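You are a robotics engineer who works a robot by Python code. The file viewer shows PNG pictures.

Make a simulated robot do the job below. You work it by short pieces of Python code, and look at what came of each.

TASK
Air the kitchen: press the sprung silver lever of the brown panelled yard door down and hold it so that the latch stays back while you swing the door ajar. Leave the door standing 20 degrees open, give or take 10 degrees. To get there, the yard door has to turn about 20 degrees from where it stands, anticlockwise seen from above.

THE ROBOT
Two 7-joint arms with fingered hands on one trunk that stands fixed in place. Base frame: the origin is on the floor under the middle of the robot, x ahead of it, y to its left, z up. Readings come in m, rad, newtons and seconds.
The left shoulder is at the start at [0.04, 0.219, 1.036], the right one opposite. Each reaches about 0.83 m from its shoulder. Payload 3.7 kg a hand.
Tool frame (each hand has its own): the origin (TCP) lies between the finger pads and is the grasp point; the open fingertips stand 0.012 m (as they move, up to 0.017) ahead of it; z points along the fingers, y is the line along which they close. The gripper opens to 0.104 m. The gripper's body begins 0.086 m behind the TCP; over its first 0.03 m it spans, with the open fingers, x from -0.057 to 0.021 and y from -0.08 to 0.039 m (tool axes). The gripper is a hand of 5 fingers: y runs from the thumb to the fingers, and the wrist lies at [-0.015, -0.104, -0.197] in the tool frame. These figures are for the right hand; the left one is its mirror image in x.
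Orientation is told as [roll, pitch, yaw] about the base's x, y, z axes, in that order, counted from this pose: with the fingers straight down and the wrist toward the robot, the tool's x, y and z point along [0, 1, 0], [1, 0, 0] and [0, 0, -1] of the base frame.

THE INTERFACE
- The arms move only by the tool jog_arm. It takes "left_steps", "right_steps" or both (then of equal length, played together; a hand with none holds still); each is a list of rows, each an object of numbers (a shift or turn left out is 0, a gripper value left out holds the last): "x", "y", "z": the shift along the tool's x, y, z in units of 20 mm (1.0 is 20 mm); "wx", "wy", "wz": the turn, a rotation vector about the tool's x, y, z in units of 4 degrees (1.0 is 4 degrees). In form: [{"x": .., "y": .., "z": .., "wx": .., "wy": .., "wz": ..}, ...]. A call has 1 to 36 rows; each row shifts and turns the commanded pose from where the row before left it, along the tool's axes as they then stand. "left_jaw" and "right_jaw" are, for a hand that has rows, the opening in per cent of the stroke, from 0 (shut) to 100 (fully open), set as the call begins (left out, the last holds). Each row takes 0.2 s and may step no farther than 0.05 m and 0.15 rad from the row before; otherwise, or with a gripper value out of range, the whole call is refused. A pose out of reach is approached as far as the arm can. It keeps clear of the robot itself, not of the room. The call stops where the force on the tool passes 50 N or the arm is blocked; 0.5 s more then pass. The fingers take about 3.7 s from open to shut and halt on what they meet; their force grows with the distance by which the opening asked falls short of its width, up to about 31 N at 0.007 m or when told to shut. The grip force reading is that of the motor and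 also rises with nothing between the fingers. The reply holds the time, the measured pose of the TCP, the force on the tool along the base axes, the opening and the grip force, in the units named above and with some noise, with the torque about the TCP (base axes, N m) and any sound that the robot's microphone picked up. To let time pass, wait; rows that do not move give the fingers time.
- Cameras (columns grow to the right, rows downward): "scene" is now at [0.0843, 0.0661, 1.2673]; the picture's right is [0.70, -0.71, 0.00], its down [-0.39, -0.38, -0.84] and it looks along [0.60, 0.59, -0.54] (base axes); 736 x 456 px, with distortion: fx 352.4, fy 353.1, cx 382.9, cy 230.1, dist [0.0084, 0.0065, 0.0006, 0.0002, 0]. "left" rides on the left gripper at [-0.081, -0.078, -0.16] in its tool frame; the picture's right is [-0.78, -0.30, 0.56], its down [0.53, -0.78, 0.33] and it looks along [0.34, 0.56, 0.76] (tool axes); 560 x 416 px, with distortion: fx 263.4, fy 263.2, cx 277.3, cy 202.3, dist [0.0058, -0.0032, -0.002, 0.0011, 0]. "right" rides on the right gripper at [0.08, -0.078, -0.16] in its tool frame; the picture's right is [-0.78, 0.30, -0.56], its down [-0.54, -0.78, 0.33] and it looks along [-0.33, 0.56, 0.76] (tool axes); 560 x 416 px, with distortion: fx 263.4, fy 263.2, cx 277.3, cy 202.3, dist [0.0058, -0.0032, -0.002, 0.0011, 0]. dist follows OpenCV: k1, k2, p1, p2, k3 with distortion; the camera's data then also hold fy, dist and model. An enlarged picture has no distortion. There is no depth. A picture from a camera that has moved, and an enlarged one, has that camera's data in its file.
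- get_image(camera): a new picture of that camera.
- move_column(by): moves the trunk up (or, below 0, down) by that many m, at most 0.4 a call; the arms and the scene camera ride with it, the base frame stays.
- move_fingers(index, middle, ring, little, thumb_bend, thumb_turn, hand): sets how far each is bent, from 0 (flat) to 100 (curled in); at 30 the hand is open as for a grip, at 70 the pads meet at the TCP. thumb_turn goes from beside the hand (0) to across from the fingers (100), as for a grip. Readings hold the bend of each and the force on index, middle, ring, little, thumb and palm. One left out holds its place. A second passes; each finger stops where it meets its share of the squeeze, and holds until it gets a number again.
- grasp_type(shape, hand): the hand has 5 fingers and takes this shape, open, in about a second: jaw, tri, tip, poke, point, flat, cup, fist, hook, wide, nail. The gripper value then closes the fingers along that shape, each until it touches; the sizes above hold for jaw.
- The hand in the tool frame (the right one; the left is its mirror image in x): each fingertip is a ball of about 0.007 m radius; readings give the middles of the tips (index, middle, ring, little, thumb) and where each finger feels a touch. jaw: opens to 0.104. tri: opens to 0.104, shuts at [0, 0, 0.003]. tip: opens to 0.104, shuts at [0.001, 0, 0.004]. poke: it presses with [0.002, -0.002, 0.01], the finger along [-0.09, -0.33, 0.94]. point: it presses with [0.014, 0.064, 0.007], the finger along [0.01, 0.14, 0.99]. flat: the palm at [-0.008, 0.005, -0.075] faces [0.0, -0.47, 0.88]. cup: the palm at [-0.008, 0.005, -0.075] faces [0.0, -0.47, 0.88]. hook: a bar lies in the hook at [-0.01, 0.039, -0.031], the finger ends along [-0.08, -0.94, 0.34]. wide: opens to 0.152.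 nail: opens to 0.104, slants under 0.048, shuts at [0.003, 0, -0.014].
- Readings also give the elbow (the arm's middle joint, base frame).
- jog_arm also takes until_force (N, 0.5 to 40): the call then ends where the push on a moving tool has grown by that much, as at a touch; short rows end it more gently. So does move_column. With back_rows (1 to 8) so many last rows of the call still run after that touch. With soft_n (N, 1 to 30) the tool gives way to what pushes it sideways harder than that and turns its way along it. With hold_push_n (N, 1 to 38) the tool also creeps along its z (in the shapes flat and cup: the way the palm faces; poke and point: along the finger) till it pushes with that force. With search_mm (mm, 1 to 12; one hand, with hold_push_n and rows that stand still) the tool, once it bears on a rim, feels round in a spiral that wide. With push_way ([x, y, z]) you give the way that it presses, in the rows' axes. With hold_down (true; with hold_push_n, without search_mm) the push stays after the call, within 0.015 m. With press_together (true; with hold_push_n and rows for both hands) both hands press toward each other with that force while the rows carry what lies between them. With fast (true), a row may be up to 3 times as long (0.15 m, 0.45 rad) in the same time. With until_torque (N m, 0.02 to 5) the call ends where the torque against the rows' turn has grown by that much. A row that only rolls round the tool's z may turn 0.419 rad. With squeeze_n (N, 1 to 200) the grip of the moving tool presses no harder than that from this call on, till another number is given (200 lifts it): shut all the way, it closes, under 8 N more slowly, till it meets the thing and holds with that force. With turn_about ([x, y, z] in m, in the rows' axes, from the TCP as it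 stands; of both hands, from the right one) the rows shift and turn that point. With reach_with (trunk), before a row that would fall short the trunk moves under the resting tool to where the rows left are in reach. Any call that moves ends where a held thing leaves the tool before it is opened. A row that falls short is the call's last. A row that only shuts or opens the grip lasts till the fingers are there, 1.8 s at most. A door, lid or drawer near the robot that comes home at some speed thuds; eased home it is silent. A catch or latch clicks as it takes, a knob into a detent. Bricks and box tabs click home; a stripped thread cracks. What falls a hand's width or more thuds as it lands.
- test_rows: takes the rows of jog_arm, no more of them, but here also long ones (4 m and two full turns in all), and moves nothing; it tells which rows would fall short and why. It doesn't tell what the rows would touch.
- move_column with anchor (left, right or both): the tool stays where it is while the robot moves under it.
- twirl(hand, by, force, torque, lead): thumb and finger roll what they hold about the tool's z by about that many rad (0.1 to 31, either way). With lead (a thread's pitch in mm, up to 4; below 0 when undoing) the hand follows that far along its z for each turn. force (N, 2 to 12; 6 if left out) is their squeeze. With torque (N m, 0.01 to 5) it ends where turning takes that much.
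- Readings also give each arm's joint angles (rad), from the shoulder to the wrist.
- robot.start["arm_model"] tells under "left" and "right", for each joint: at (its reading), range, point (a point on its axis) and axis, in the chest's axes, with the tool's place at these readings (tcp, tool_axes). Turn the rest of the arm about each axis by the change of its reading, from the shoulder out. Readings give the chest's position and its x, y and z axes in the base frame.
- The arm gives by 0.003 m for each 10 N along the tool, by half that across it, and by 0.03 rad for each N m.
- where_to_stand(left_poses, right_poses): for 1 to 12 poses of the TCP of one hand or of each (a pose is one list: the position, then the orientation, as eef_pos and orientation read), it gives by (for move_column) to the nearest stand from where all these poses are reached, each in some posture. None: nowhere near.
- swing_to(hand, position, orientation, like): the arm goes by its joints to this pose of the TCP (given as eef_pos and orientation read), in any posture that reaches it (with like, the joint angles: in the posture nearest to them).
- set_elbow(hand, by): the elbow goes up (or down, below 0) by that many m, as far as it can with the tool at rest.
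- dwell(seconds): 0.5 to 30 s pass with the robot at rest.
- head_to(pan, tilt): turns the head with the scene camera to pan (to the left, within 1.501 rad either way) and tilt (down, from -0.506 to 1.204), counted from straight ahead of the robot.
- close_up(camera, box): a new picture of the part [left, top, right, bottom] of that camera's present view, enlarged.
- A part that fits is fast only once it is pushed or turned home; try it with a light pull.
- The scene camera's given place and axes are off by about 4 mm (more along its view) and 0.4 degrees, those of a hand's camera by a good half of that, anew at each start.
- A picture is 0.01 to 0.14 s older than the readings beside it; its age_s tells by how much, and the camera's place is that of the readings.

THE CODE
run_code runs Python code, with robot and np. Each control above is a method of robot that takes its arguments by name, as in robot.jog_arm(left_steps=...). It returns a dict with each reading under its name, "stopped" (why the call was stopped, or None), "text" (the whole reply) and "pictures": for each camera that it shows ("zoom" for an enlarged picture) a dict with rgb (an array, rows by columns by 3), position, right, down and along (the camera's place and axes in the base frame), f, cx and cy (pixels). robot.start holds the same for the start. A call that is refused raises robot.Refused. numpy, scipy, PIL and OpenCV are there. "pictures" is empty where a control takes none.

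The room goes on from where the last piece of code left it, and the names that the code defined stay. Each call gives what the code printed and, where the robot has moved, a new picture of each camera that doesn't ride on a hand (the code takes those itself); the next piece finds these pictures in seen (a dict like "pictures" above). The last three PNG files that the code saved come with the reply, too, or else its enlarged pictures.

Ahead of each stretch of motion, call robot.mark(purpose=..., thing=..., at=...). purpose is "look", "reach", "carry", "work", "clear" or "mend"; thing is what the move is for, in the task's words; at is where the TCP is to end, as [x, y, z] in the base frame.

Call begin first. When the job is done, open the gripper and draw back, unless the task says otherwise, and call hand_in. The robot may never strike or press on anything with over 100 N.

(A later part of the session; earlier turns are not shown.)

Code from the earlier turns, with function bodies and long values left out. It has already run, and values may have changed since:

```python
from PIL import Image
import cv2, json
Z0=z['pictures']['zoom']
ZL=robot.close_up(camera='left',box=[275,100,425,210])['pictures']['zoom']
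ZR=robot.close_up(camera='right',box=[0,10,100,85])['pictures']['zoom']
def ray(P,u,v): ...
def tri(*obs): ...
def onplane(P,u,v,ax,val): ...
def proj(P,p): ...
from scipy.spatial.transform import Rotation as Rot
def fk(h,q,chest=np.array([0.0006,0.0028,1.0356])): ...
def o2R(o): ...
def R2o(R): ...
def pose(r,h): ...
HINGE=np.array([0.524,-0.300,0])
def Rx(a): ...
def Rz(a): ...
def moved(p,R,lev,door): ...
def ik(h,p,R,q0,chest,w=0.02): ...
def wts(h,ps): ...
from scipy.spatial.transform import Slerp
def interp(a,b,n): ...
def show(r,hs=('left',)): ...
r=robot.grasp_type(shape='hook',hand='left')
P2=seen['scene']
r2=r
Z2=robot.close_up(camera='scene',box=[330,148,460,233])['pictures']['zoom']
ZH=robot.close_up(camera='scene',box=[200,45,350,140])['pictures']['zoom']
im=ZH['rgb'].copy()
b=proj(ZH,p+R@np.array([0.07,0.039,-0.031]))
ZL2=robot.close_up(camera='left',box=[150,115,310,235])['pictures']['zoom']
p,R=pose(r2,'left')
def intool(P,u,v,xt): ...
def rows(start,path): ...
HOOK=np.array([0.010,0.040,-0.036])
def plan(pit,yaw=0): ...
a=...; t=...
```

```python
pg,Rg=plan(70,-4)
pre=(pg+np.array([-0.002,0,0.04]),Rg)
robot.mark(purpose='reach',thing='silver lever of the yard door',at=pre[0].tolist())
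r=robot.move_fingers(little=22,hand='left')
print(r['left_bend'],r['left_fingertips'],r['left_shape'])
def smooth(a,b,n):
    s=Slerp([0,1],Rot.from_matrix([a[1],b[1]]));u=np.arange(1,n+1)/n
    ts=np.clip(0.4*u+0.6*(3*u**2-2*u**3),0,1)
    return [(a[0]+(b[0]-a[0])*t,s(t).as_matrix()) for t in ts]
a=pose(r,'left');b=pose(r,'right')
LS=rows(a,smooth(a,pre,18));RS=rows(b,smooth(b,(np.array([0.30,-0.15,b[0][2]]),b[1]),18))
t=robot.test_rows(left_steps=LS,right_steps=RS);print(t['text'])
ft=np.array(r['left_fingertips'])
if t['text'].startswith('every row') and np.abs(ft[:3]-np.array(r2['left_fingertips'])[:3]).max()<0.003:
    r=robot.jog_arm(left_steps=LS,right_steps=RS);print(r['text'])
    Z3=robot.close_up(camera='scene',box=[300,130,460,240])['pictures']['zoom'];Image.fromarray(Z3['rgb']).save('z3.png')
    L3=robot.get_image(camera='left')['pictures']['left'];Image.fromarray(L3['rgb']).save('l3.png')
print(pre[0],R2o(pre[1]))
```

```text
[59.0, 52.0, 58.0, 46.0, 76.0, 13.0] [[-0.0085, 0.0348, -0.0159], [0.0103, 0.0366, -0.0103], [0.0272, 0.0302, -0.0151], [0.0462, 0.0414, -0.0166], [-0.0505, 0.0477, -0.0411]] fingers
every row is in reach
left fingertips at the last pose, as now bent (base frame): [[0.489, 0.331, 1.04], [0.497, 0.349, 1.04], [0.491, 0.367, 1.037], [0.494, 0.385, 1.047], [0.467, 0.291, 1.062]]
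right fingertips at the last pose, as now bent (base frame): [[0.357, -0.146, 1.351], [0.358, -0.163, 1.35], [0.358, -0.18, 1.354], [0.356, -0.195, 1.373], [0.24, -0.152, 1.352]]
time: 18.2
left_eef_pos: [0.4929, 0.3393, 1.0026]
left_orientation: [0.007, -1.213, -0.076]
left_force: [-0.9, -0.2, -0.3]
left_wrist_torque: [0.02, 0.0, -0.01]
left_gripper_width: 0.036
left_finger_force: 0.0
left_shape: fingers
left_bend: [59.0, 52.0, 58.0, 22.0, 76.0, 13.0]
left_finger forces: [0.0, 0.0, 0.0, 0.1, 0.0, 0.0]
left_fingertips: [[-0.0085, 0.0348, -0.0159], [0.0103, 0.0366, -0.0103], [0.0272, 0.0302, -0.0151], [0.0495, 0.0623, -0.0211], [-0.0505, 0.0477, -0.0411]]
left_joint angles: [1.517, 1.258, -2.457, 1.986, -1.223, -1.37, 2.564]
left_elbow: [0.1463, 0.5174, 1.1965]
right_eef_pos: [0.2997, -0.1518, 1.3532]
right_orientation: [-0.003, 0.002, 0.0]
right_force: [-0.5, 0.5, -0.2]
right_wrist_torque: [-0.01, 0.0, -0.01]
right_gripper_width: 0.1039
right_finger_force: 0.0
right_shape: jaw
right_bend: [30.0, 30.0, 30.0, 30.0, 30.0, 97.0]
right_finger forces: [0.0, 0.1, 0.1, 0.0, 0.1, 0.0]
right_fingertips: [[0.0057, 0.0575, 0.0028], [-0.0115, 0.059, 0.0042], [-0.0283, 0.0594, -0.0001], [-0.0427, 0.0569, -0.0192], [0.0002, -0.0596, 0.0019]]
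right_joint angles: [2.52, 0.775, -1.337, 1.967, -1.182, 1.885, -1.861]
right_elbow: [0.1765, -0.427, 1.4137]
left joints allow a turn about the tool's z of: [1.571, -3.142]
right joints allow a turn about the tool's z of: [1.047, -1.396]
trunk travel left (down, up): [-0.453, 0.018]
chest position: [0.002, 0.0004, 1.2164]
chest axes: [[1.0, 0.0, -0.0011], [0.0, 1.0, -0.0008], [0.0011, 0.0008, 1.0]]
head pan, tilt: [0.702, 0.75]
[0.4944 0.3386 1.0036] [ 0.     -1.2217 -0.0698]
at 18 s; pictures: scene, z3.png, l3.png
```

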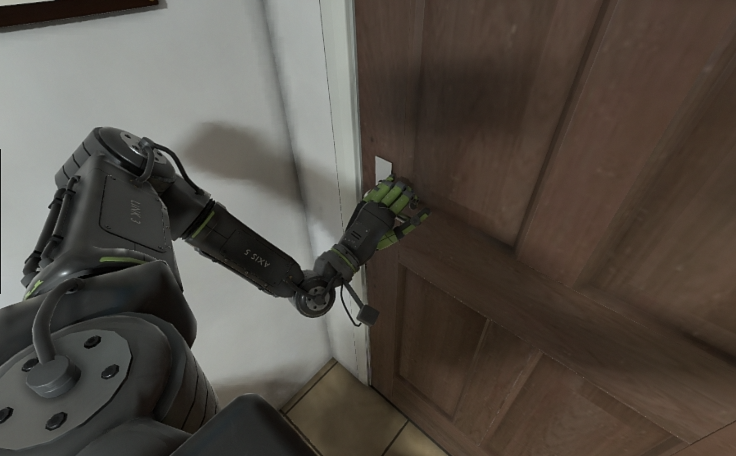

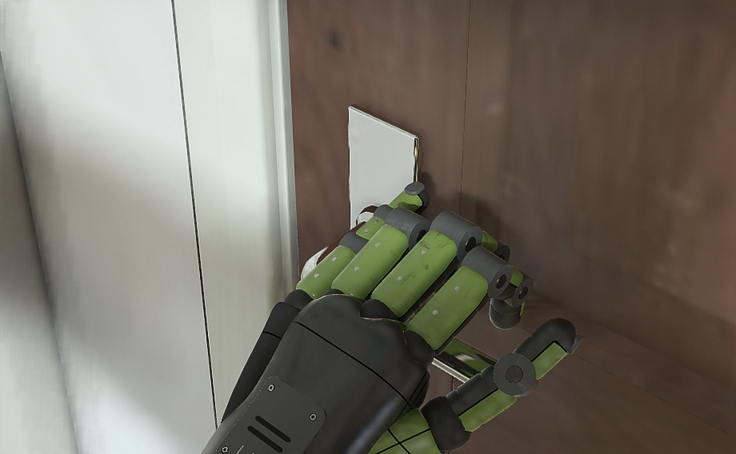

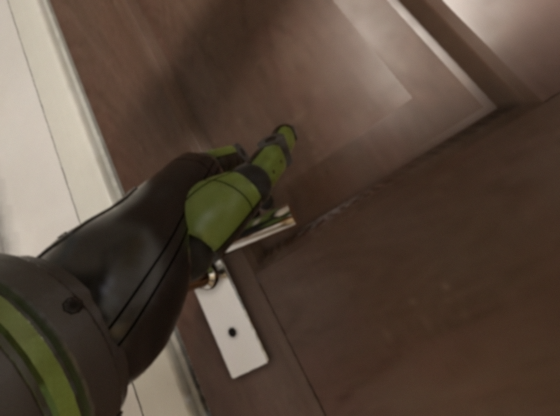

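```python
ZL3=robot.close_up(camera='left',box=[170,170,330,290])['pictures']['zoom']
im=ZL3['rgb'].copy()
for q in ([0.4764,0.311,1.013],[0.477,0.35,1.0135],[0.477,0.39,1.0145],[0.5253,0.4284,1.0147]):
    cv2.circle(im,tuple(int(x) for x in proj(ZL3,q)),3,(255,0,0),-1)
Image.fromarray(im).save('zl3.png')
print(proj(L3,[0.5268,0.4483,0.9251]),proj(L3,[0.5268,0.408,0.9251]))
p,R=pose(r,'left');print(R.T@(np.array([0.477,0.35,1.0135])-p))
```

```text
[236.3819 383.0004] [272.6671 366.3609]
[ 0.0096  0.0044 -0.0194]
at 18 s; pictures: zl3.png
```

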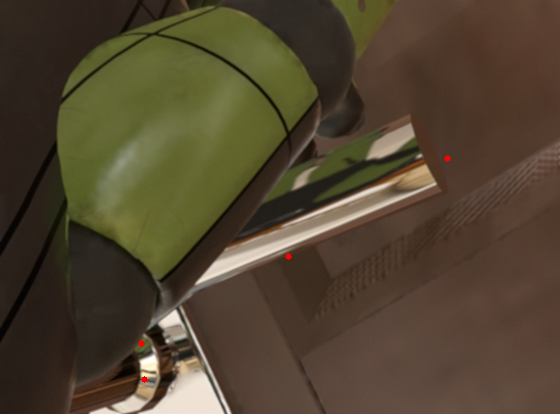

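```python
print(tri((Z0,460,344),(ZL,499,113),(ZR,170,298),(Z2,482,407),(ZL3,427,153),(ZL3,427,153),(ZL3,427,153)))
print(tri((Z0,298,202),(ZL,163,213),(Z2,305,200),(ZL3,138,372),(ZL3,138,372)))
BAR=np.array([0.4758,0.350,1.015]);SP=np.array([0.4758,0.4288,1.016])
a=pose(r,'left')
path=[(BAR-Rg@np.array([0.010,y,z]),Rg) for y,z in [(0.009,-0.027),(0.014,-0.033),(0.021,-0.0365),(0.028,-0.038),(0.034,-0.038),(0.039,-0.038),(0.043,-0.038),(0.047,-0.038)]]
robot.mark(purpose='reach',thing='silver lever of the yard door',at=path[-2][0].tolist())
r=robot.jog_arm(left_steps=rows(a,path),until_force=3.0);print(r['text'])
p,R=pose(r,'left');print(R.T@(BAR-p))
def pics(n,box=[300,130,460,240]):
    global ZS,ZLc
    ZS=robot.close_up(camera='scene',box=box)['pictures']['zoom'];Image.fromarray(ZS['rgb']).save(f'zs{n}.png')
    ZLc=robot.close_up(camera='left',box=[140,100,380,280])['pictures']['zoom'];Image.fromarray(ZLc['rgb']).save(f'zl{n}.png')
pics(4,[320,145,480,255])
```

```text
(array([0.4746, 0.3116, 1.015 ]), [0.0022, 0.0022, 0.0022, 0.0027, 0.002, 0.002, 0.002])
(array([0.5233, 0.4274, 1.0167]), [0.0014, 0.002, 0.0015, 0.0005, 0.0005])
time: 20.0
left_eef_pos: [0.5028, 0.3376, 0.9808]
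left_orientation: [0.008, -1.224, -0.076]
left_force: [-0.9, -0.3, 1.7]
left_wrist_torque: [0.01, -0.03, 0.03]
left_gripper_width: 0.036
left_finger_force: 0.1
left_shape: fingers
left_bend: [59.0, 52.0, 58.0, 25.0, 76.0, 13.0]
left_finger forces: [0.1, 0.0, 0.0, 0.6, 0.0, 0.0]
left_fingertips: [[-0.0085, 0.0348, -0.0159], [0.0103, 0.0366, -0.0103], [0.0272, 0.0302, -0.0151], [0.0495, 0.0616, -0.0225], [-0.0505, 0.0477, -0.0411]]
left_touch: [-, -, -, [0.0487, 0.0325, -0.0556], -]
left_joint angles: [1.368, 1.203, -2.34, 1.899, -1.236, -1.398, 2.585]
left_elbow: [0.1608, 0.5072, 1.1761]
right_eef_pos: [0.3, -0.1518, 1.3532]
right_orientation: [-0.001, 0.002, 0.0]
right_force: [-0.3, -0.6, -0.3]
right_wrist_torque: [-0.02, -0.03, 0.03]
right_gripper_width: 0.1039
right_finger_force: 0.0
right_shape: jaw
right_bend: [30.0, 30.0, 30.0, 30.0, 30.0, 97.0]
right_finger forces: [0.0, 0.1, 0.0, 0.0, 0.0, 0.1]
right_fingertips: [[0.0057, 0.0575, 0.0028], [-0.0115, 0.059, 0.0042], [-0.0283, 0.0594, -0.0001], [-0.0427, 0.0569, -0.0192], [0.0002, -0.0596, 0.0019]]
right_joint angles: [2.522, 0.773, -1.337, 1.962, -1.18, 1.888, -1.864]
right_elbow: [0.1768, -0.4284, 1.416]
left joints allow a turn about the tool's z of: [1.745, -3.491]
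trunk travel left (down, up): [-0.453, 0.019]
chest position: [0.0018, 0.0005, 1.2155]
chest axes: [[1.0, 0.0, -0.0013], [0.0, 1.0, -0.0008], [0.0013, 0.0008, 1.0]]
head pan, tilt: [0.702, 0.75]
stopped in row 5 (left hand): the force on the tool changed by as much as was asked; the commanded pose now lies on the row's line, as far along as the tool got
[ 0.0106  0.0227 -0.0377]
at 20 s; pictures: scene, zs4.png, zl4.png
```

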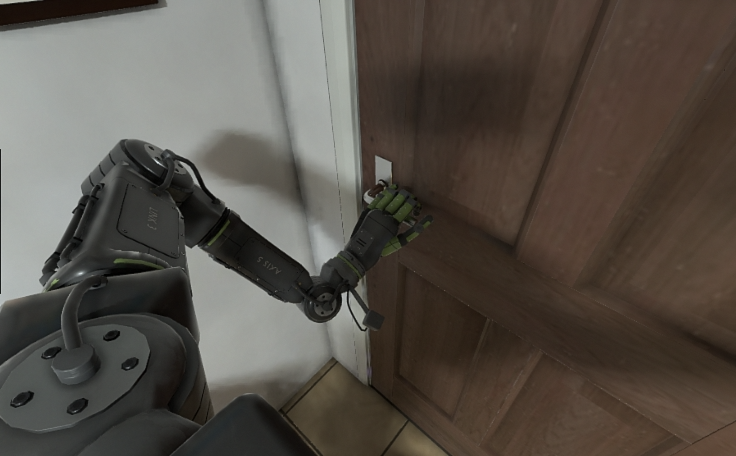

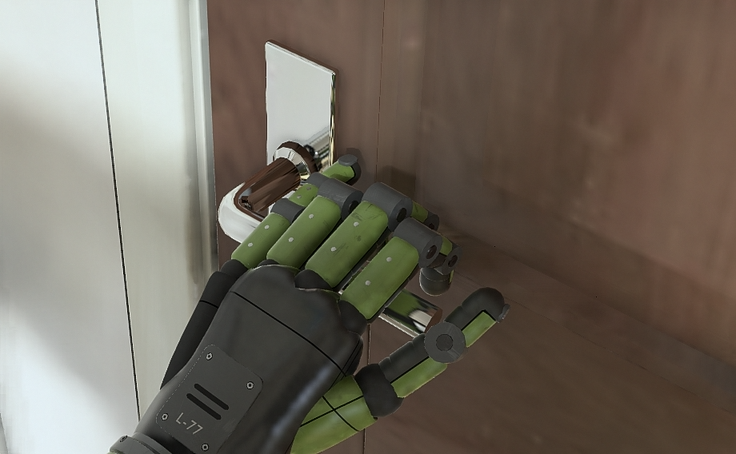

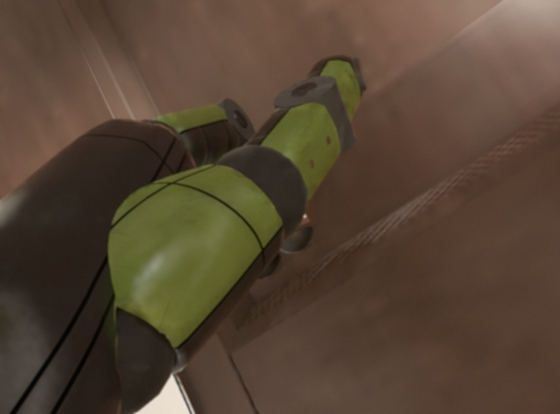

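```python
def overlay(Z,r,name,extra=()):
    im=Z['rgb'].copy();p,R=pose(r,'left')
    for t in r['left_fingertips']: cv2.circle(im,tuple(int(x) for x in proj(Z,p+R@np.array(t))),3,(255,0,0),-1)
    for q in extra: cv2.circle(im,tuple(int(x) for x in proj(Z,q)),3,(0,255,255),-1)
    Image.fromarray(im).save(name)
p,R=pose(r,'left')
tp=p+R@np.array([0.0487,0.0325,-0.0556]);print('touch',tp, r.get('left_touch'))
for t in r['left_fingertips']: print(p+R@np.array(t))
ZS=robot.close_up(camera='scene',box=[340,165,463,245])['pictures']['zoom']
ex=[tp,[0.4758,0.3112,1.014],SP,[0.5253,0.4284,1.0147]]
overlay(ZS,r,'o1.png',ex);overlay(ZLc,r,'o2.png',ex)
R4=robot.get_image(camera='right')['pictures']['right'];Image.fromarray(R4['rgb']).save('r4.png');print(proj(R4,BAR))
```

```text
touch [0.465  0.3889 1.0304] [None, None, None, [0.0487, 0.0325, -0.0556], None]
[0.4991 0.3292 1.0189]
[0.5062 0.3476 1.0187]
[0.5007 0.3649 1.0144]
[0.506  0.3868 1.0465]
[0.4769 0.2886 1.0395]
[-93.0999  23.0723]
at 20 s; pictures: o1.png, o2.png, r4.png
```

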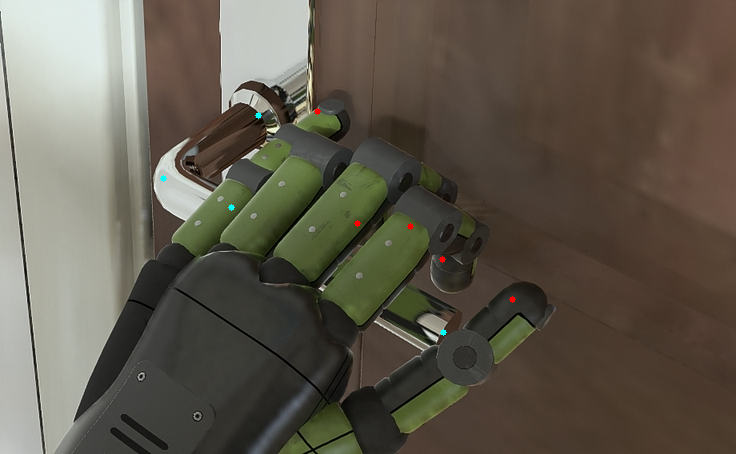

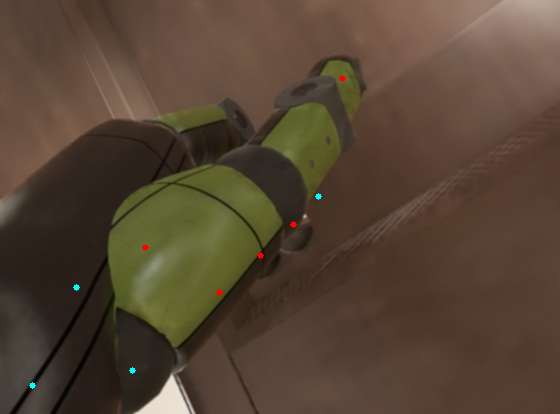

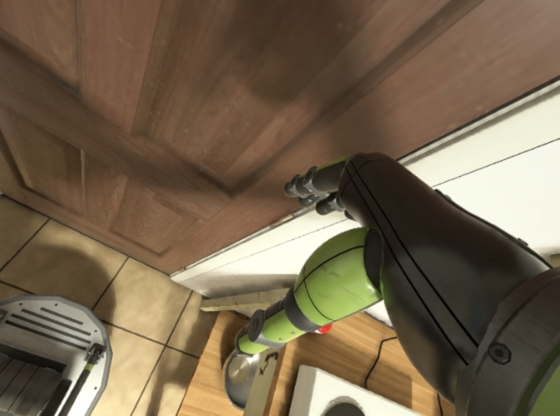

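```python
r=robot.move_fingers(little=0,hand='left');show(r)
a=pose(r,'left')
path=[(BAR-Rg@np.array([0.010,y,z]),Rg) for y,z in [(0.027,-0.037),(0.031,-0.036),(0.035,-0.0355),(0.039,-0.035),(0.043,-0.035),(0.046,-0.035)]]
robot.mark(purpose='reach',thing='silver lever of the yard door',at=path[-2][0].tolist())
r=robot.jog_arm(left_steps=rows(a,path),until_force=3.5);show(r)
p,R=pose(r,'left');print(R.T@(BAR-p))
pics(5,[340,165,463,245])
```

```text
t 21.0 stopped None
  left eef_pos [0.5031, 0.3381, 0.9806]
  left orientation [0.003, -1.226, -0.072]
  left force [0.2, -0.6, 0.5]
  left wrist_torque [0.01, 0.0, 0.03]
  left bend [59.0, 52.0, 58.0, 1.0, 76.0, 13.0]
  left finger forces [0.0, 0.1, 0.0, 0.0, 0.0, 0.0]
  left fingertips [[-0.0085, 0.0348, -0.0159], [0.0103, 0.0366, -0.0103], [0.0272, 0.0302, -0.0151], [0.0553, 0.0747, -0.0356], [-0.0505, 0.0477, -0.0411]]
  left joint angles [1.37, 1.204, -2.339, 1.897, -1.236, -1.395, 2.59]
  left elbow [0.1615, 0.5081, 1.1793]
t 22.6 stopped None
  left eef_pos [0.492, 0.3388, 0.9613]
  left orientation [0.016, -1.225, -0.085]
  left force [0.2, 0.5, 3.2]
  left wrist_torque [0.08, 0.13, 0.0]
  left bend [59.0, 52.0, 57.0, 0.0, 76.0, 13.0]
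  left finger forces [0.0, 0.0, 2.9, 0.0, 0.0, 0.0]
  left fingertips [[-0.0085, 0.0348, -0.0159], [0.0103, 0.0366, -0.0103], [0.0286, 0.0323, -0.0163], [0.0551, 0.075, -0.0363], [-0.0505, 0.0477, -0.0411]]
  left joint angles [1.138, 1.223, -2.124, 1.862, -1.307, -1.372, 2.58]
  left elbow [0.1466, 0.5114, 1.1564]
  left_touch [None, None, [0.0314, 0.0478, -0.049], None, None]
[ 0.0103  0.0447 -0.0341]
at 23 s; pictures: scene, zs5.png, zl5.png
```

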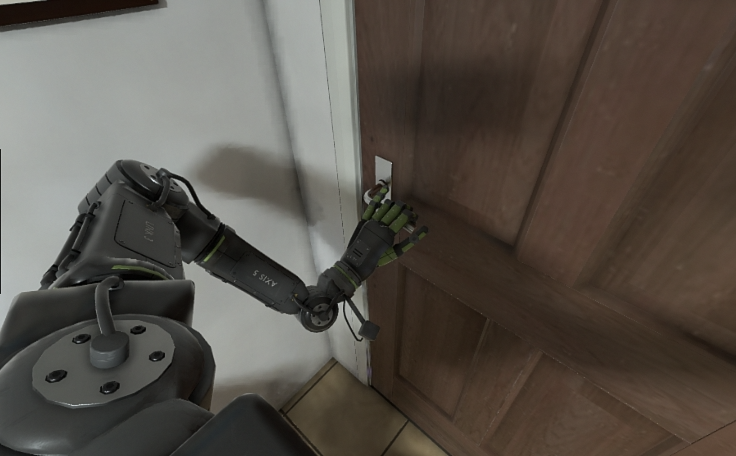

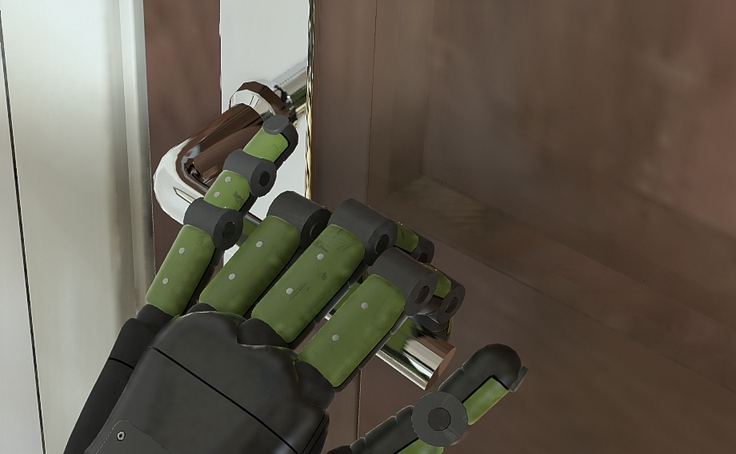

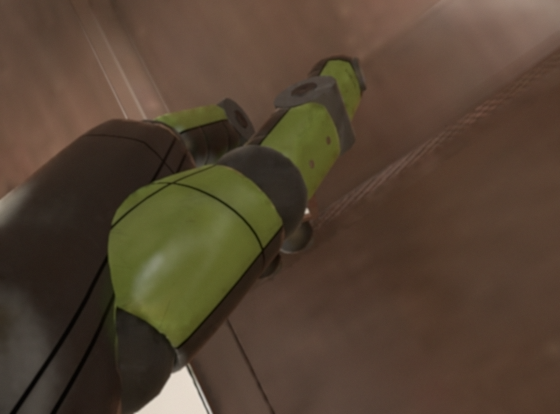

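```python
q0=onplane(ZS,445,332,0,0.4758);q1=onplane(ZS,440,368,0,0.4758);print(q0,q1,np.degrees((q0[2]-q1[2])/0.117))
G=(BAR-Rg@np.array([0.010,0.037,-0.0345]),Rg)
a=pose(r,'left')
def lev_pose(l,lag=0,door=0):
    # hand for lever angle l, its roll lagging by lag about the bar point
    p,R=moved(*G,l,0);c=SP+Rx(l)@(BAR-SP)
    p=c+Rx(-lag)@(p-c);R=Rx(-lag)@R
    return moved(p,R,0,door)
ls=np.linspace(6,46,17)[1:]
path=[lev_pose(l,max(0,5*(1-(l-6)/15))) for l in ls]
full=path[1::2]+[lev_pose(42,0,d) for d in (3,6,9,12,15,18,21)]+[lev_pose(l,0,21) for l in (30,20,10,0)]
pe,Re=full[-1]
full+=[(pe+[0,0,0.03],Re),(pe+Rz(20)@[-0.03,0.02,0.03],Re),(pe+Rz(20)@[-0.06,0.04,0.02],Re),(pe+Rz(20)@[-0.1,0.07,-0.04],Re)]
t=robot.test_rows(left_steps=rows(a,full));print(t['text'])
if t['text'].startswith('every row'):
    robot.mark(purpose='work',thing='silver lever of the yard door',at=path[-1][0].tolist())
    r=robot.jog_arm(left_steps=rows(a,path),until_force=11);print(r['text'])
    pics(6,[335,165,458,265])
```

```text
[0.4758 0.3106 1.0148] [0.4758 0.3114 0.9991] 7.705650054147031
every row is in reach
left fingertips at the last pose, as now bent (base frame): [[0.15, 0.309, 0.964], [0.151, 0.328, 0.965], [0.139, 0.343, 0.962], [0.126, 0.368, 1.01], [0.144, 0.263, 0.987]]
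time: 26.4
left_eef_pos: [0.4959, 0.3972, 0.9238]
left_orientation: [1.196, -0.709, -1.118]
left_force: [-1.7, -4.4, 12.1]
left_wrist_torque: [-0.14, 0.12, 0.12]
left_gripper_width: 0.0354
left_finger_force: 6.9
left_shape: fingers
left_bend: [56.0, 52.0, 55.0, 0.0, 76.0, 13.0]
left_finger forces: [5.6, 0.2, 7.4, 0.1, 0.1, 0.0]
left_fingertips: [[-0.0074, 0.0358, -0.0154], [0.0103, 0.0366, -0.0103], [0.0288, 0.034, -0.0163], [0.0551, 0.075, -0.0363], [-0.0505, 0.0477, -0.0411]]
left_touch: [[-0.0101, 0.0491, -0.0363], -, [0.0295, 0.0484, -0.0507], -, -]
left_joint angles: [1.121, 1.293, -2.121, 1.677, -1.557, -1.15, 2.124]
left_elbow: [0.1307, 0.5169, 1.1622]
right_eef_pos: [0.2987, -0.1538, 1.3537]
right_orientation: [0.0, 0.0, 0.0]
right_force: [0.4, -0.8, 0.3]
right_wrist_torque: [-0.01, 0.01, 0.01]
right_gripper_width: 0.1039
right_finger_force: 0.1
right_shape: jaw
right_bend: [30.0, 30.0, 30.0, 30.0, 30.0, 97.0]
right_finger forces: [0.0, 0.0, 0.1, 0.0, 0.0, 0.1]
right_fingertips: [[0.0057, 0.0575, 0.0028], [-0.0115, 0.059, 0.0042], [-0.0283, 0.0594, -0.0001], [-0.0427, 0.0569, -0.0192], [0.0002, -0.0596, 0.0019]]
right_joint angles: [2.522, 0.773, -1.337, 1.963, -1.182, 1.887, -1.862]
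right_elbow: [0.1768, -0.4284, 1.416]
left joints allow a turn about the tool's z of: [3.665, -5.236]
trunk travel left (down, up): [-0.453, 0.019]
chest position: [0.0001, -0.0017, 1.2154]
chest axes: [[1.0, -0.0004, 0.0002], [0.0004, 1.0, 0.0008], [-0.0002, -0.0008, 1.0]]
head pan, tilt: [0.702, 0.75]
at 26 s; pictures: scene, zs6.png, zl6.png
```

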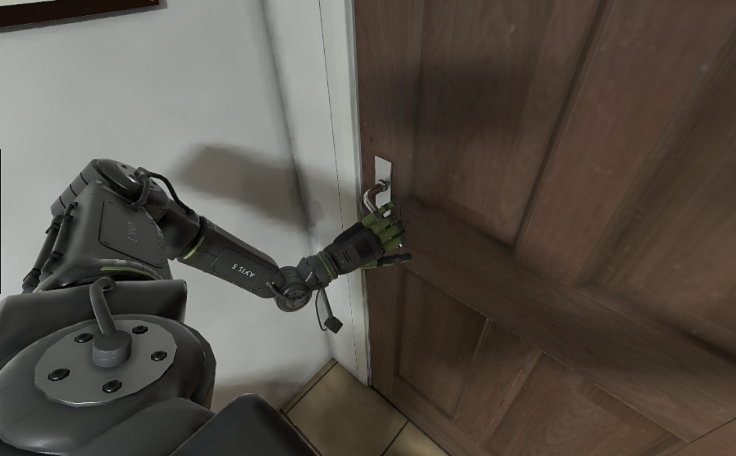

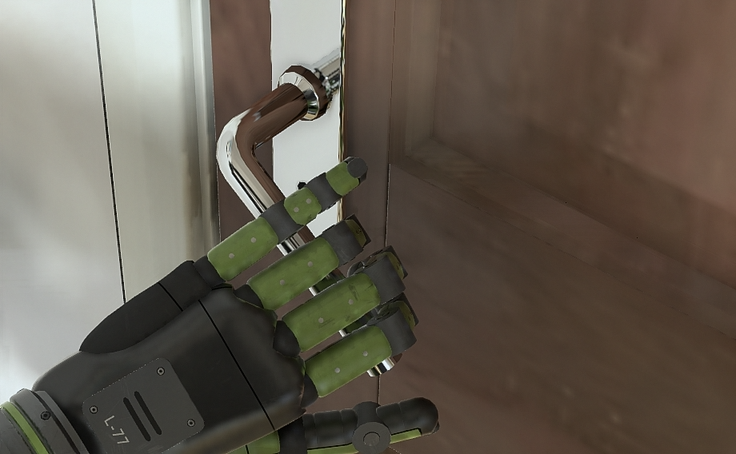

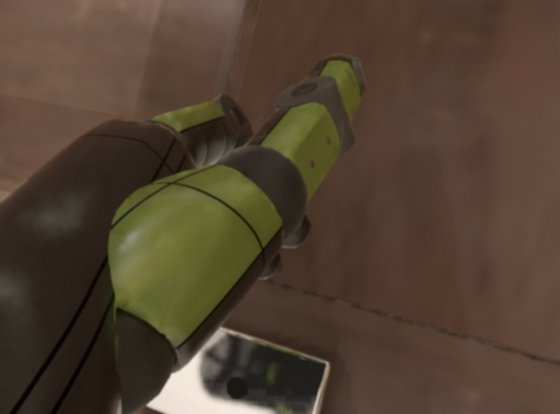

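```python
q=onplane(ZS,388,367,0,0.4758);print(q,np.linalg.norm(q-SP),np.degrees(np.arctan2(SP[2]-q[2],SP[1]-q[1])))
p,R=pose(r,'left');print(p,lev_pose(46)[0],np.degrees(Rot.from_matrix(R@Rg.T).as_rotvec()))
im=ZS['rgb'].copy()
for l in (35,40,45,50):
    c=SP+Rx(l)@(q0-SP);cv2.circle(im,tuple(int(x) for x in proj(ZS,c)),3,(0,255,255),-1)
Image.fromarray(im[280:440,300:480]).resize((720,640),Image.LANCZOS).save('o3.png')
```

```text
[0.4758 0.3381 0.9399] 0.11839400527853179 39.97887601457743
[0.4959 0.3972 0.9238] [0.4948 0.4004 0.9181] [45.0164 -0.6612  0.0846]
at 26 s; pictures: o3.png
```

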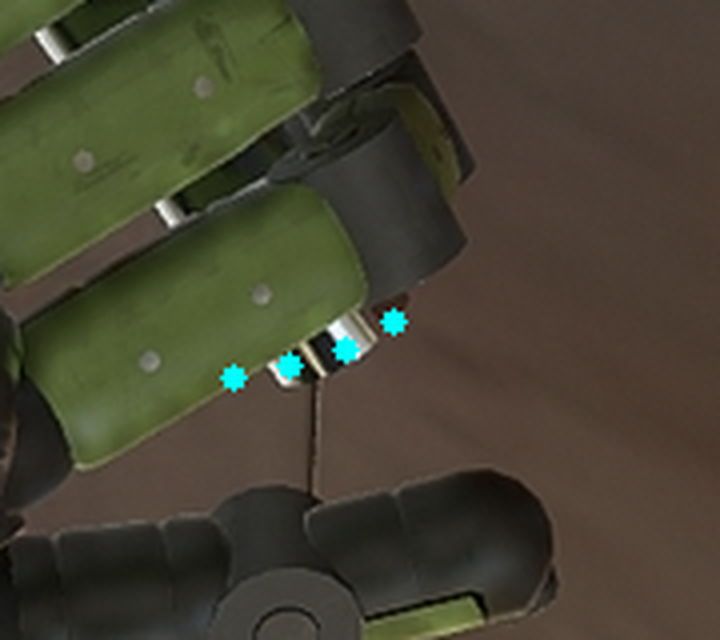

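```python
cur=lev_pose(46)
path=[lev_pose(46,0,d) for d in (0.3,0.7,1.1,1.5,1.9,2.3,2.7,3.1)]
t=robot.test_rows(left_steps=rows(cur,[lev_pose(46,0,d) for d in (3,6,9,12,15,18,21)]));print(t['text'])
robot.mark(purpose='work',thing='yard door',at=lev_pose(46,0,20)[0].tolist())
r=robot.jog_arm(left_steps=rows(cur,path),until_force=14);print(r['text'])
print(path[-1][0])
pics(7,[300,165,450,275])
```

```text
every row is in reach
left fingertips at the last pose, as now bent (base frame): [[0.256, 0.311, 0.938], [0.258, 0.326, 0.95], [0.248, 0.337, 0.963], [0.249, 0.322, 1.014], [0.249, 0.263, 0.924]]
time: 28.5
left_eef_pos: [0.458, 0.3928, 0.9227]
left_orientation: [1.185, -0.702, -1.055]
left_force: [1.9, -5.3, 11.2]
left_wrist_torque: [-0.11, 0.18, 0.27]
left_gripper_width: 0.0358
left_finger_force: 7.0
left_shape: fingers
left_bend: [56.0, 52.0, 55.0, 0.0, 76.0, 13.0]
left_finger forces: [7.6, 0.1, 6.1, 0.1, 0.0, 0.0]
left_fingertips: [[-0.0074, 0.0358, -0.0154], [0.0103, 0.0366, -0.0103], [0.0288, 0.034, -0.0163], [0.0551, 0.075, -0.0363], [-0.0505, 0.0477, -0.0411]]
left_touch: [[-0.0101, 0.0499, -0.0364], -, [0.0317, 0.0485, -0.0504], -, -]
left_joint angles: [1.066, 1.356, -2.122, 1.805, -1.517, -1.206, 2.005]
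left_elbow: [0.1091, 0.5259, 1.1641]
right_eef_pos: [0.2988, -0.1541, 1.3537]
right_orientation: [0.0, 0.0, 0.0]
right_force: [-0.6, 0.3, 0.8]
right_wrist_torque: [0.04, -0.02, 0.0]
right_gripper_width: 0.1039
right_finger_force: 0.1
right_shape: jaw
right_bend: [30.0, 30.0, 30.0, 30.0, 30.0, 97.0]
right_finger forces: [0.0, 0.1, 0.0, 0.1, 0.1, 0.0]
right_fingertips: [[0.0057, 0.0575, 0.0028], [-0.0115, 0.059, 0.0042], [-0.0283, 0.0594, -0.0001], [-0.0427, 0.0569, -0.0192], [0.0002, -0.0596, 0.0019]]
right_joint angles: [2.522, 0.773, -1.337, 1.963, -1.18, 1.887, -1.864]
right_elbow: [0.1768, -0.4284, 1.416]
left joints allow a turn about the tool's z of: [1.047, -4.712]
trunk travel left (down, up): [-0.453, 0.019]
chest position: [0.0001, -0.0019, 1.2154]
chest axes: [[1.0, -0.0001, 0.0002], [0.0001, 1.0, 0.001], [-0.0002, -0.001, 1.0]]
head pan, tilt: [0.702, 0.75]
[0.457  0.3978 0.9181]
at 28 s; pictures: scene, zs7.png, zl7.png
```

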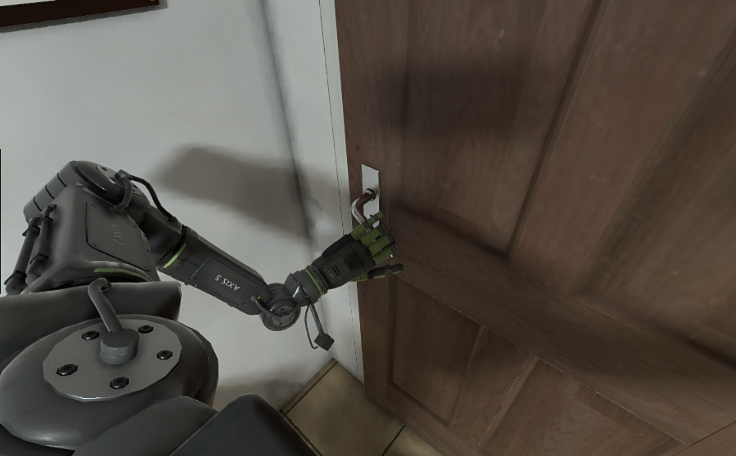

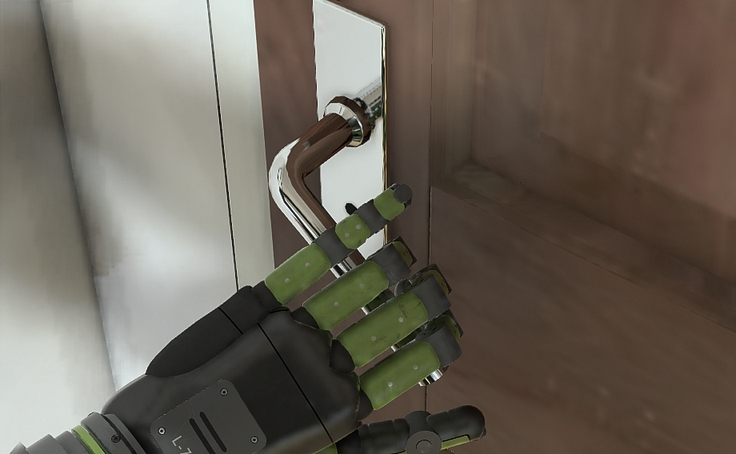

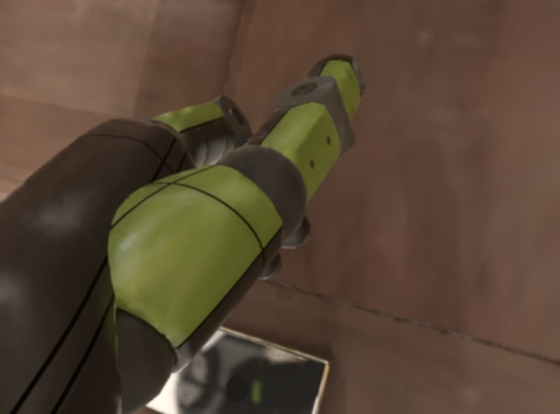

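```python
cur=lev_pose(46,0,3.1)
u=np.arange(1,25)/24;ts=0.3*u+0.7*(3*u**2-2*u**3)
path=[lev_pose(46,0,3.1+(20-3.1)*t) for t in ts]
robot.mark(purpose='work',thing='yard door',at=path[-1][0].tolist())
r=robot.jog_arm(left_steps=rows(cur,path));print(r['text'])
print(path[-1][0]);cur=path[-1]
pics(8,[170,200,350,340])
```

```text
time: 33.5
left_eef_pos: [0.2588, 0.344, 0.922]
left_orientation: [1.182, -0.699, -0.752]
left_force: [3.1, -6.5, 11.6]
left_wrist_torque: [-0.14, 0.13, 0.28]
left_gripper_width: 0.0358
left_finger_force: 7.3
left_shape: fingers
left_bend: [56.0, 52.0, 56.0, 0.0, 76.0, 13.0]
left_finger forces: [8.4, 0.1, 6.3, 0.0, 0.0, 0.1]
left_fingertips: [[-0.0074, 0.0358, -0.0154], [0.0103, 0.0366, -0.0103], [0.0287, 0.0337, -0.0163], [0.0551, 0.075, -0.0363], [-0.0505, 0.0477, -0.0411]]
left_touch: [[-0.0103, 0.0497, -0.035], -, [0.0305, 0.0484, -0.0516], -, -]
left_joint angles: [0.374, 1.319, -1.997, 2.224, -1.599, -1.845, 1.442]
left_elbow: [0.0683, 0.521, 1.1235]
right_eef_pos: [0.2987, -0.1547, 1.3535]
right_orientation: [0.0, 0.0, 0.0]
right_force: [0.3, -0.4, 0.2]
right_wrist_torque: [-0.04, 0.0, 0.02]
right_gripper_width: 0.1039
right_finger_force: 0.1
right_shape: jaw
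right_bend: [30.0, 30.0, 30.0, 30.0, 30.0, 97.0]
right_finger forces: [0.0, 0.0, 0.1, 0.0, 0.0, 0.1]
right_fingertips: [[0.0057, 0.0575, 0.0028], [-0.0115, 0.059, 0.0042], [-0.0283, 0.0594, -0.0001], [-0.0427, 0.0569, -0.0192], [0.0002, -0.0596, 0.0019]]
right_joint angles: [2.52, 0.775, -1.337, 1.965, -1.182, 1.887, -1.862]
right_elbow: [0.1766, -0.427, 1.4134]
left joints allow a turn about the tool's z of: [1.047, -2.967]
trunk travel left (down, up): [-0.453, 0.019]
chest position: [0.0009, -0.0018, 1.2167]
chest axes: [[1.0, -0.0001, -0.0002], [0.0001, 1.0, 0.0014], [0.0002, -0.0014, 1.0]]
head pan, tilt: [0.702, 0.75]
[0.257  0.3482 0.9181]
at 34 s; pictures: scene, zs8.png, zl8.png
```

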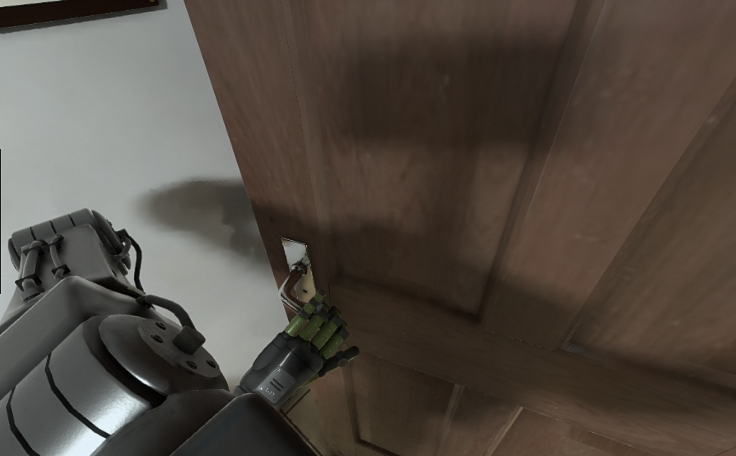

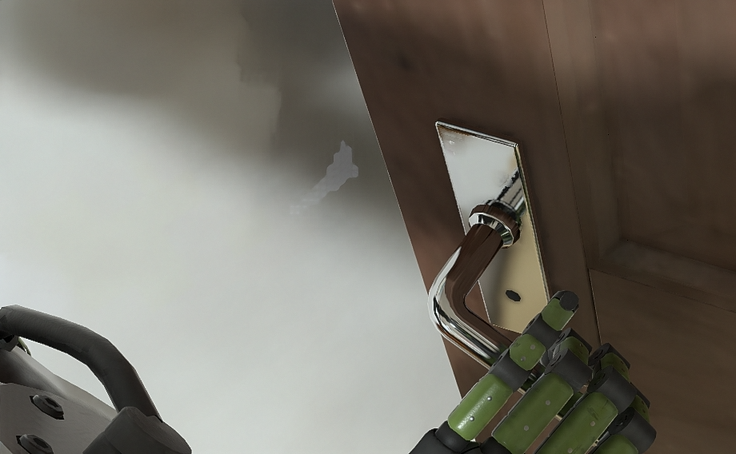

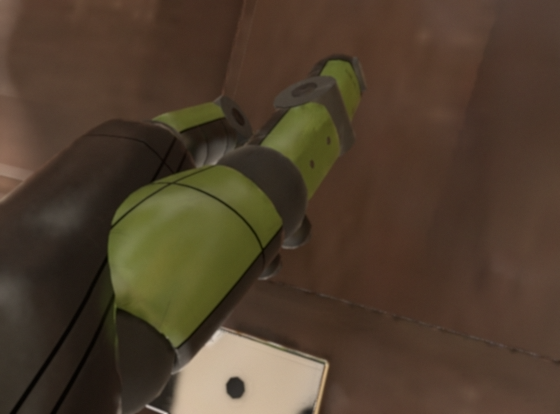

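```python
def door_angle(Z,uv,ref):
    q=onplane(Z,*uv,2,ref[2]);a=q-HINGE;b=np.array(ref)-HINGE
    return round(float(np.degrees(np.arctan2(a[1],a[0])-np.arctan2(b[1],b[0]))),2),q,round(float(np.linalg.norm(a[:2])-np.linalg.norm(b[:2])),4)
print(door_angle(ZS,(437,122),[0.5282,0.4489,1.0743]),door_angle(ZS,(518,143),[0.5274,0.4078,1.0747]))
robot.mark(purpose='look',thing='room behind the left elbow',at=r['left_eef_pos'])
r=robot.head_to(pan=1.25,tilt=0.7);show(r)
```

```text
(20.13, array([0.2706, 0.4034, 1.0743]), -0.0013) (20.04, array([0.285 , 0.3651, 1.0747]), -0.0011)
t 34.9 stopped None
  left eef_pos [0.2589, 0.344, 0.9219]
  left orientation [1.182, -0.697, -0.754]
  left force [2.8, -6.7, 10.1]
  left wrist_torque [-0.11, 0.11, 0.28]
  left bend [56.0, 52.0, 56.0, 0.0, 76.0, 13.0]
  left finger forces [8.7, 0.0, 6.2, 0.1, 0.0, 0.0]
  left fingertips [[-0.0074, 0.0358, -0.0154], [0.0103, 0.0366, -0.0103], [0.0299, 0.0334, -0.015], [0.0551, 0.075, -0.0363], [-0.0505, 0.0477, -0.0411]]
  left joint angles [0.374, 1.319, -1.997, 2.224, -1.6, -1.845, 1.44]
  left elbow [0.0683, 0.521, 1.1235]
  left_touch [[-0.0103, 0.0504, -0.0361], None, [0.031, 0.0472, -0.0516], None, None]
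at 35 s; pictures: scene
```

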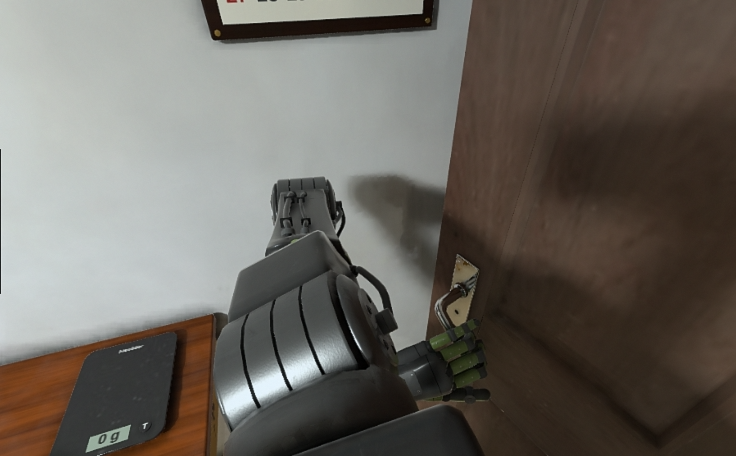

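```python
P9=seen['scene']
c=onplane(P9,215,314,1,0.68);print(c,onplane(P9,207,455,2,c[2]),onplane(P9,177,332,2,c[2]+0.02),onplane(P9,165,425,2,c[2]+0.02))
D=20.0
def bar_at(y,z,x=0.010): return moved(BAR-Rg@np.array([x,y,z]),Rg,0,D)
u=np.arange(1,14)/13;ts=0.55*u+0.45*(3*u**2-2*u**3)
up=[lev_pose(46*(1-t),0,D) for t in ts]
lift=[bar_at(y,z) for y,z in [(0.031,-0.037),(0.023,-0.038),(0.014,-0.036),(0.006,-0.030),(0.000,-0.020)]]
pe,Re=lift[-1]
back=[(pe+Rz(D)@np.array(d),Re) for d in [(-0.014,0.004,0.004),(-0.030,0.012,0.005),(-0.047,0.023,0.002),(-0.064,0.035,-0.006),(-0.080,0.047,-0.017),(-0.093,0.057,-0.029),(-0.102,0.064,-0.038),(-0.106,0.067,-0.042)]]
t=robot.test_rows(left_steps=rows(cur,up+lift+back));print(t['text'])
q=np.array(r['left_joint angles']);C=np.array(r['chest position'])
for i,(p,R) in enumerate(up+lift+back):
    q,e=ik('left',p,R,q,C)
    if i%4==1: print(i,p.round(3),q.round(2),round(e,4),fk('left',q,C)[2][[3,5]].round(2).tolist())
```

```text
[-0.1624  0.68    0.763 ] [-0.1654  0.3788  0.763 ] [-0.2315  0.6386  0.783 ] [-0.23    0.4424  0.783 ]
every row is in reach
left fingertips at the last pose, as now bent (base frame): [[0.156, 0.309, 1.004], [0.156, 0.328, 1.003], [0.145, 0.344, 1.002], [0.132, 0.368, 1.048], [0.148, 0.263, 1.025]]
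1 [0.26  0.34  0.921] [ 0.37  1.3  -1.99  2.2  -1.61 -1.87  1.52] 0.0 [[0.07, 0.52, 1.12], [0.04, 0.31, 0.92]]
5 [0.268 0.317 0.935] [ 0.37  1.23 -1.97  2.23 -1.62 -1.94  1.68] 0.0 [[0.08, 0.51, 1.1], [0.05, 0.28, 0.92]]
9 [0.275 0.298 0.955] [ 0.33  1.19 -1.88  2.28 -1.63 -1.99  1.84] 0.0001 [[0.08, 0.5, 1.09], [0.06, 0.26, 0.93]]
13 [0.282 0.291 0.973] [ 0.27  1.18 -1.77  2.33 -1.63 -1.98  1.93] 0.0 [[0.07, 0.5, 1.08], [0.07, 0.24, 0.94]]
17 [0.277 0.29  1.008] [ 0.27  1.24 -1.78  2.46 -1.67 -1.96  1.85] 0.0 [[0.07, 0.51, 1.1], [0.06, 0.24, 0.98]]
21 [0.205 0.301 1.002] [-0.33  1.27 -1.44  2.42 -1.94 -1.99  1.92] 0.0004 [[0.01, 0.51, 1.11], [-0.01, 0.25, 0.97]]
25 [0.155 0.317 0.966] [-0.77  1.18 -1.08  2.23 -2.04 -1.99  2.1 ] 0.0001 [[-0.05, 0.5, 1.11], [-0.06, 0.27, 0.94]]
at 35 s; pictures: scene
```

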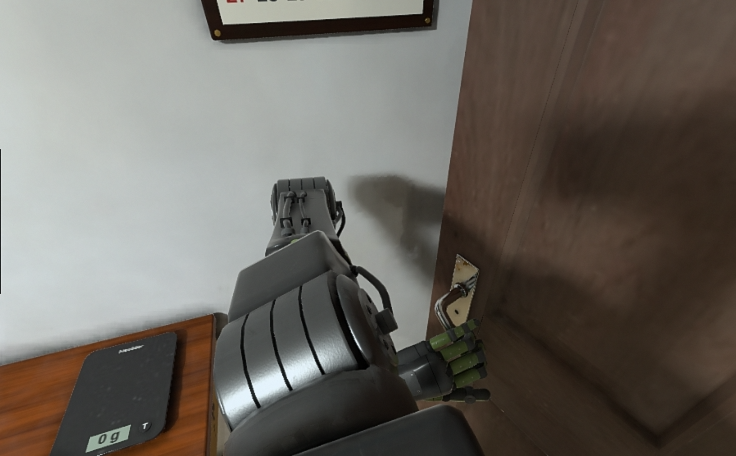

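```python
robot.mark(purpose='clear',thing='silver lever of the yard door',at=back[-1][0].tolist())
r=robot.jog_arm(left_steps=rows(cur,up+lift));show(r);print(r['text'].splitlines()[-1])
p,R=pose(r,'left');err=np.linalg.norm(p-lift[-1][0]);print(err)
pics(10,[400,240,540,350])
if r['stopped'] is None and err<0.005 and np.linalg.norm(r['left_force'])<2.5 and max(r['left_finger forces'])<0.5:
    r=robot.jog_arm(left_steps=rows(lift[-1],back));print(r['text'])
    Z11=robot.close_up(camera='scene',box=[400,240,540,350])['pictures']['zoom'];Image.fromarray(Z11['rgb']).save('z11.png')
```

```text
t 39.4 stopped None
  left eef_pos [0.2785, 0.2919, 1.007]
  left orientation [-0.008, -1.218, 0.292]
  left force [-0.1, 0.1, 0.2]
  left wrist_torque [0.0, 0.0, 0.0]
  left bend [59.0, 52.0, 57.0, 0.0, 76.0, 13.0]
  left finger forces [0.0, 0.1, 0.0, 0.0, 0.0, 0.0]
  left fingertips [[-0.0082, 0.0337, -0.0166], [0.0103, 0.0366, -0.0103], [0.0285, 0.0326, -0.0163], [0.0551, 0.075, -0.0363], [-0.0505, 0.0477, -0.0411]]
  left joint angles [-0.044, 1.232, -1.422, 2.468, -1.689, -1.848, 1.847]
  left elbow [0.0351, 0.5123, 1.0908]
heard thud
heard: thud
0.0026577911863722463
time: 41.6
left_eef_pos: [0.1544, 0.3172, 0.9652]
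left_orientation: [-0.015, -1.22, 0.296]
left_force: [-0.1, 0.4, -0.4]
left_wrist_torque: [0.0, 0.03, -0.03]
left_gripper_width: 0.0361
left_finger_force: 0.0
left_shape: fingers
left_bend: [59.0, 52.0, 57.0, 0.0, 76.0, 13.0]
left_finger forces: [0.1, 0.1, 0.0, 0.0, 0.0, 0.0]
left_fingertips: [[-0.0082, 0.0337, -0.0166], [0.0103, 0.0366, -0.0103], [0.0285, 0.0326, -0.0163], [0.0551, 0.075, -0.0363], [-0.0505, 0.0477, -0.0411]]
left_joint angles: [-0.682, 1.192, -1.187, 2.241, -2.033, -2.012, 2.065]
left_elbow: [-0.0414, 0.5076, 1.1028]
right_eef_pos: [0.2986, -0.1522, 1.3527]
right_orientation: [-0.001, 0.0, 0.0]
right_force: [-0.1, 0.1, 0.5]
right_wrist_torque: [0.0, -0.02, -0.01]
right_gripper_width: 0.1039
right_finger_force: 0.1
right_shape: jaw
right_bend: [30.0, 30.0, 30.0, 30.0, 30.0, 97.0]
right_finger forces: [0.1, 0.1, 0.0, 0.0, 0.1, 0.0]
right_fingertips: [[0.0057, 0.0575, 0.0028], [-0.0115, 0.059, 0.0042], [-0.0283, 0.0594, -0.0001], [-0.0427, 0.0569, -0.0192], [0.0002, -0.0596, 0.0019]]
right_joint angles: [2.522, 0.773, -1.337, 1.963, -1.182, 1.887, -1.862]
right_elbow: [0.1766, -0.427, 1.4134]
left joints allow a turn about the tool's z of: [1.571, -1.222]
trunk travel left (down, up): [-0.453, 0.019]
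chest position: [-0.0002, -0.0002, 1.215]
chest axes: [[1.0, 0.0, 0.0003], [0.0, 1.0, -0.0006], [-0.0003, 0.0006, 1.0]]
head pan, tilt: [1.25, 0.698]
at 42 s; pictures: scene, zs10.png, zl10.png, z11.png
```

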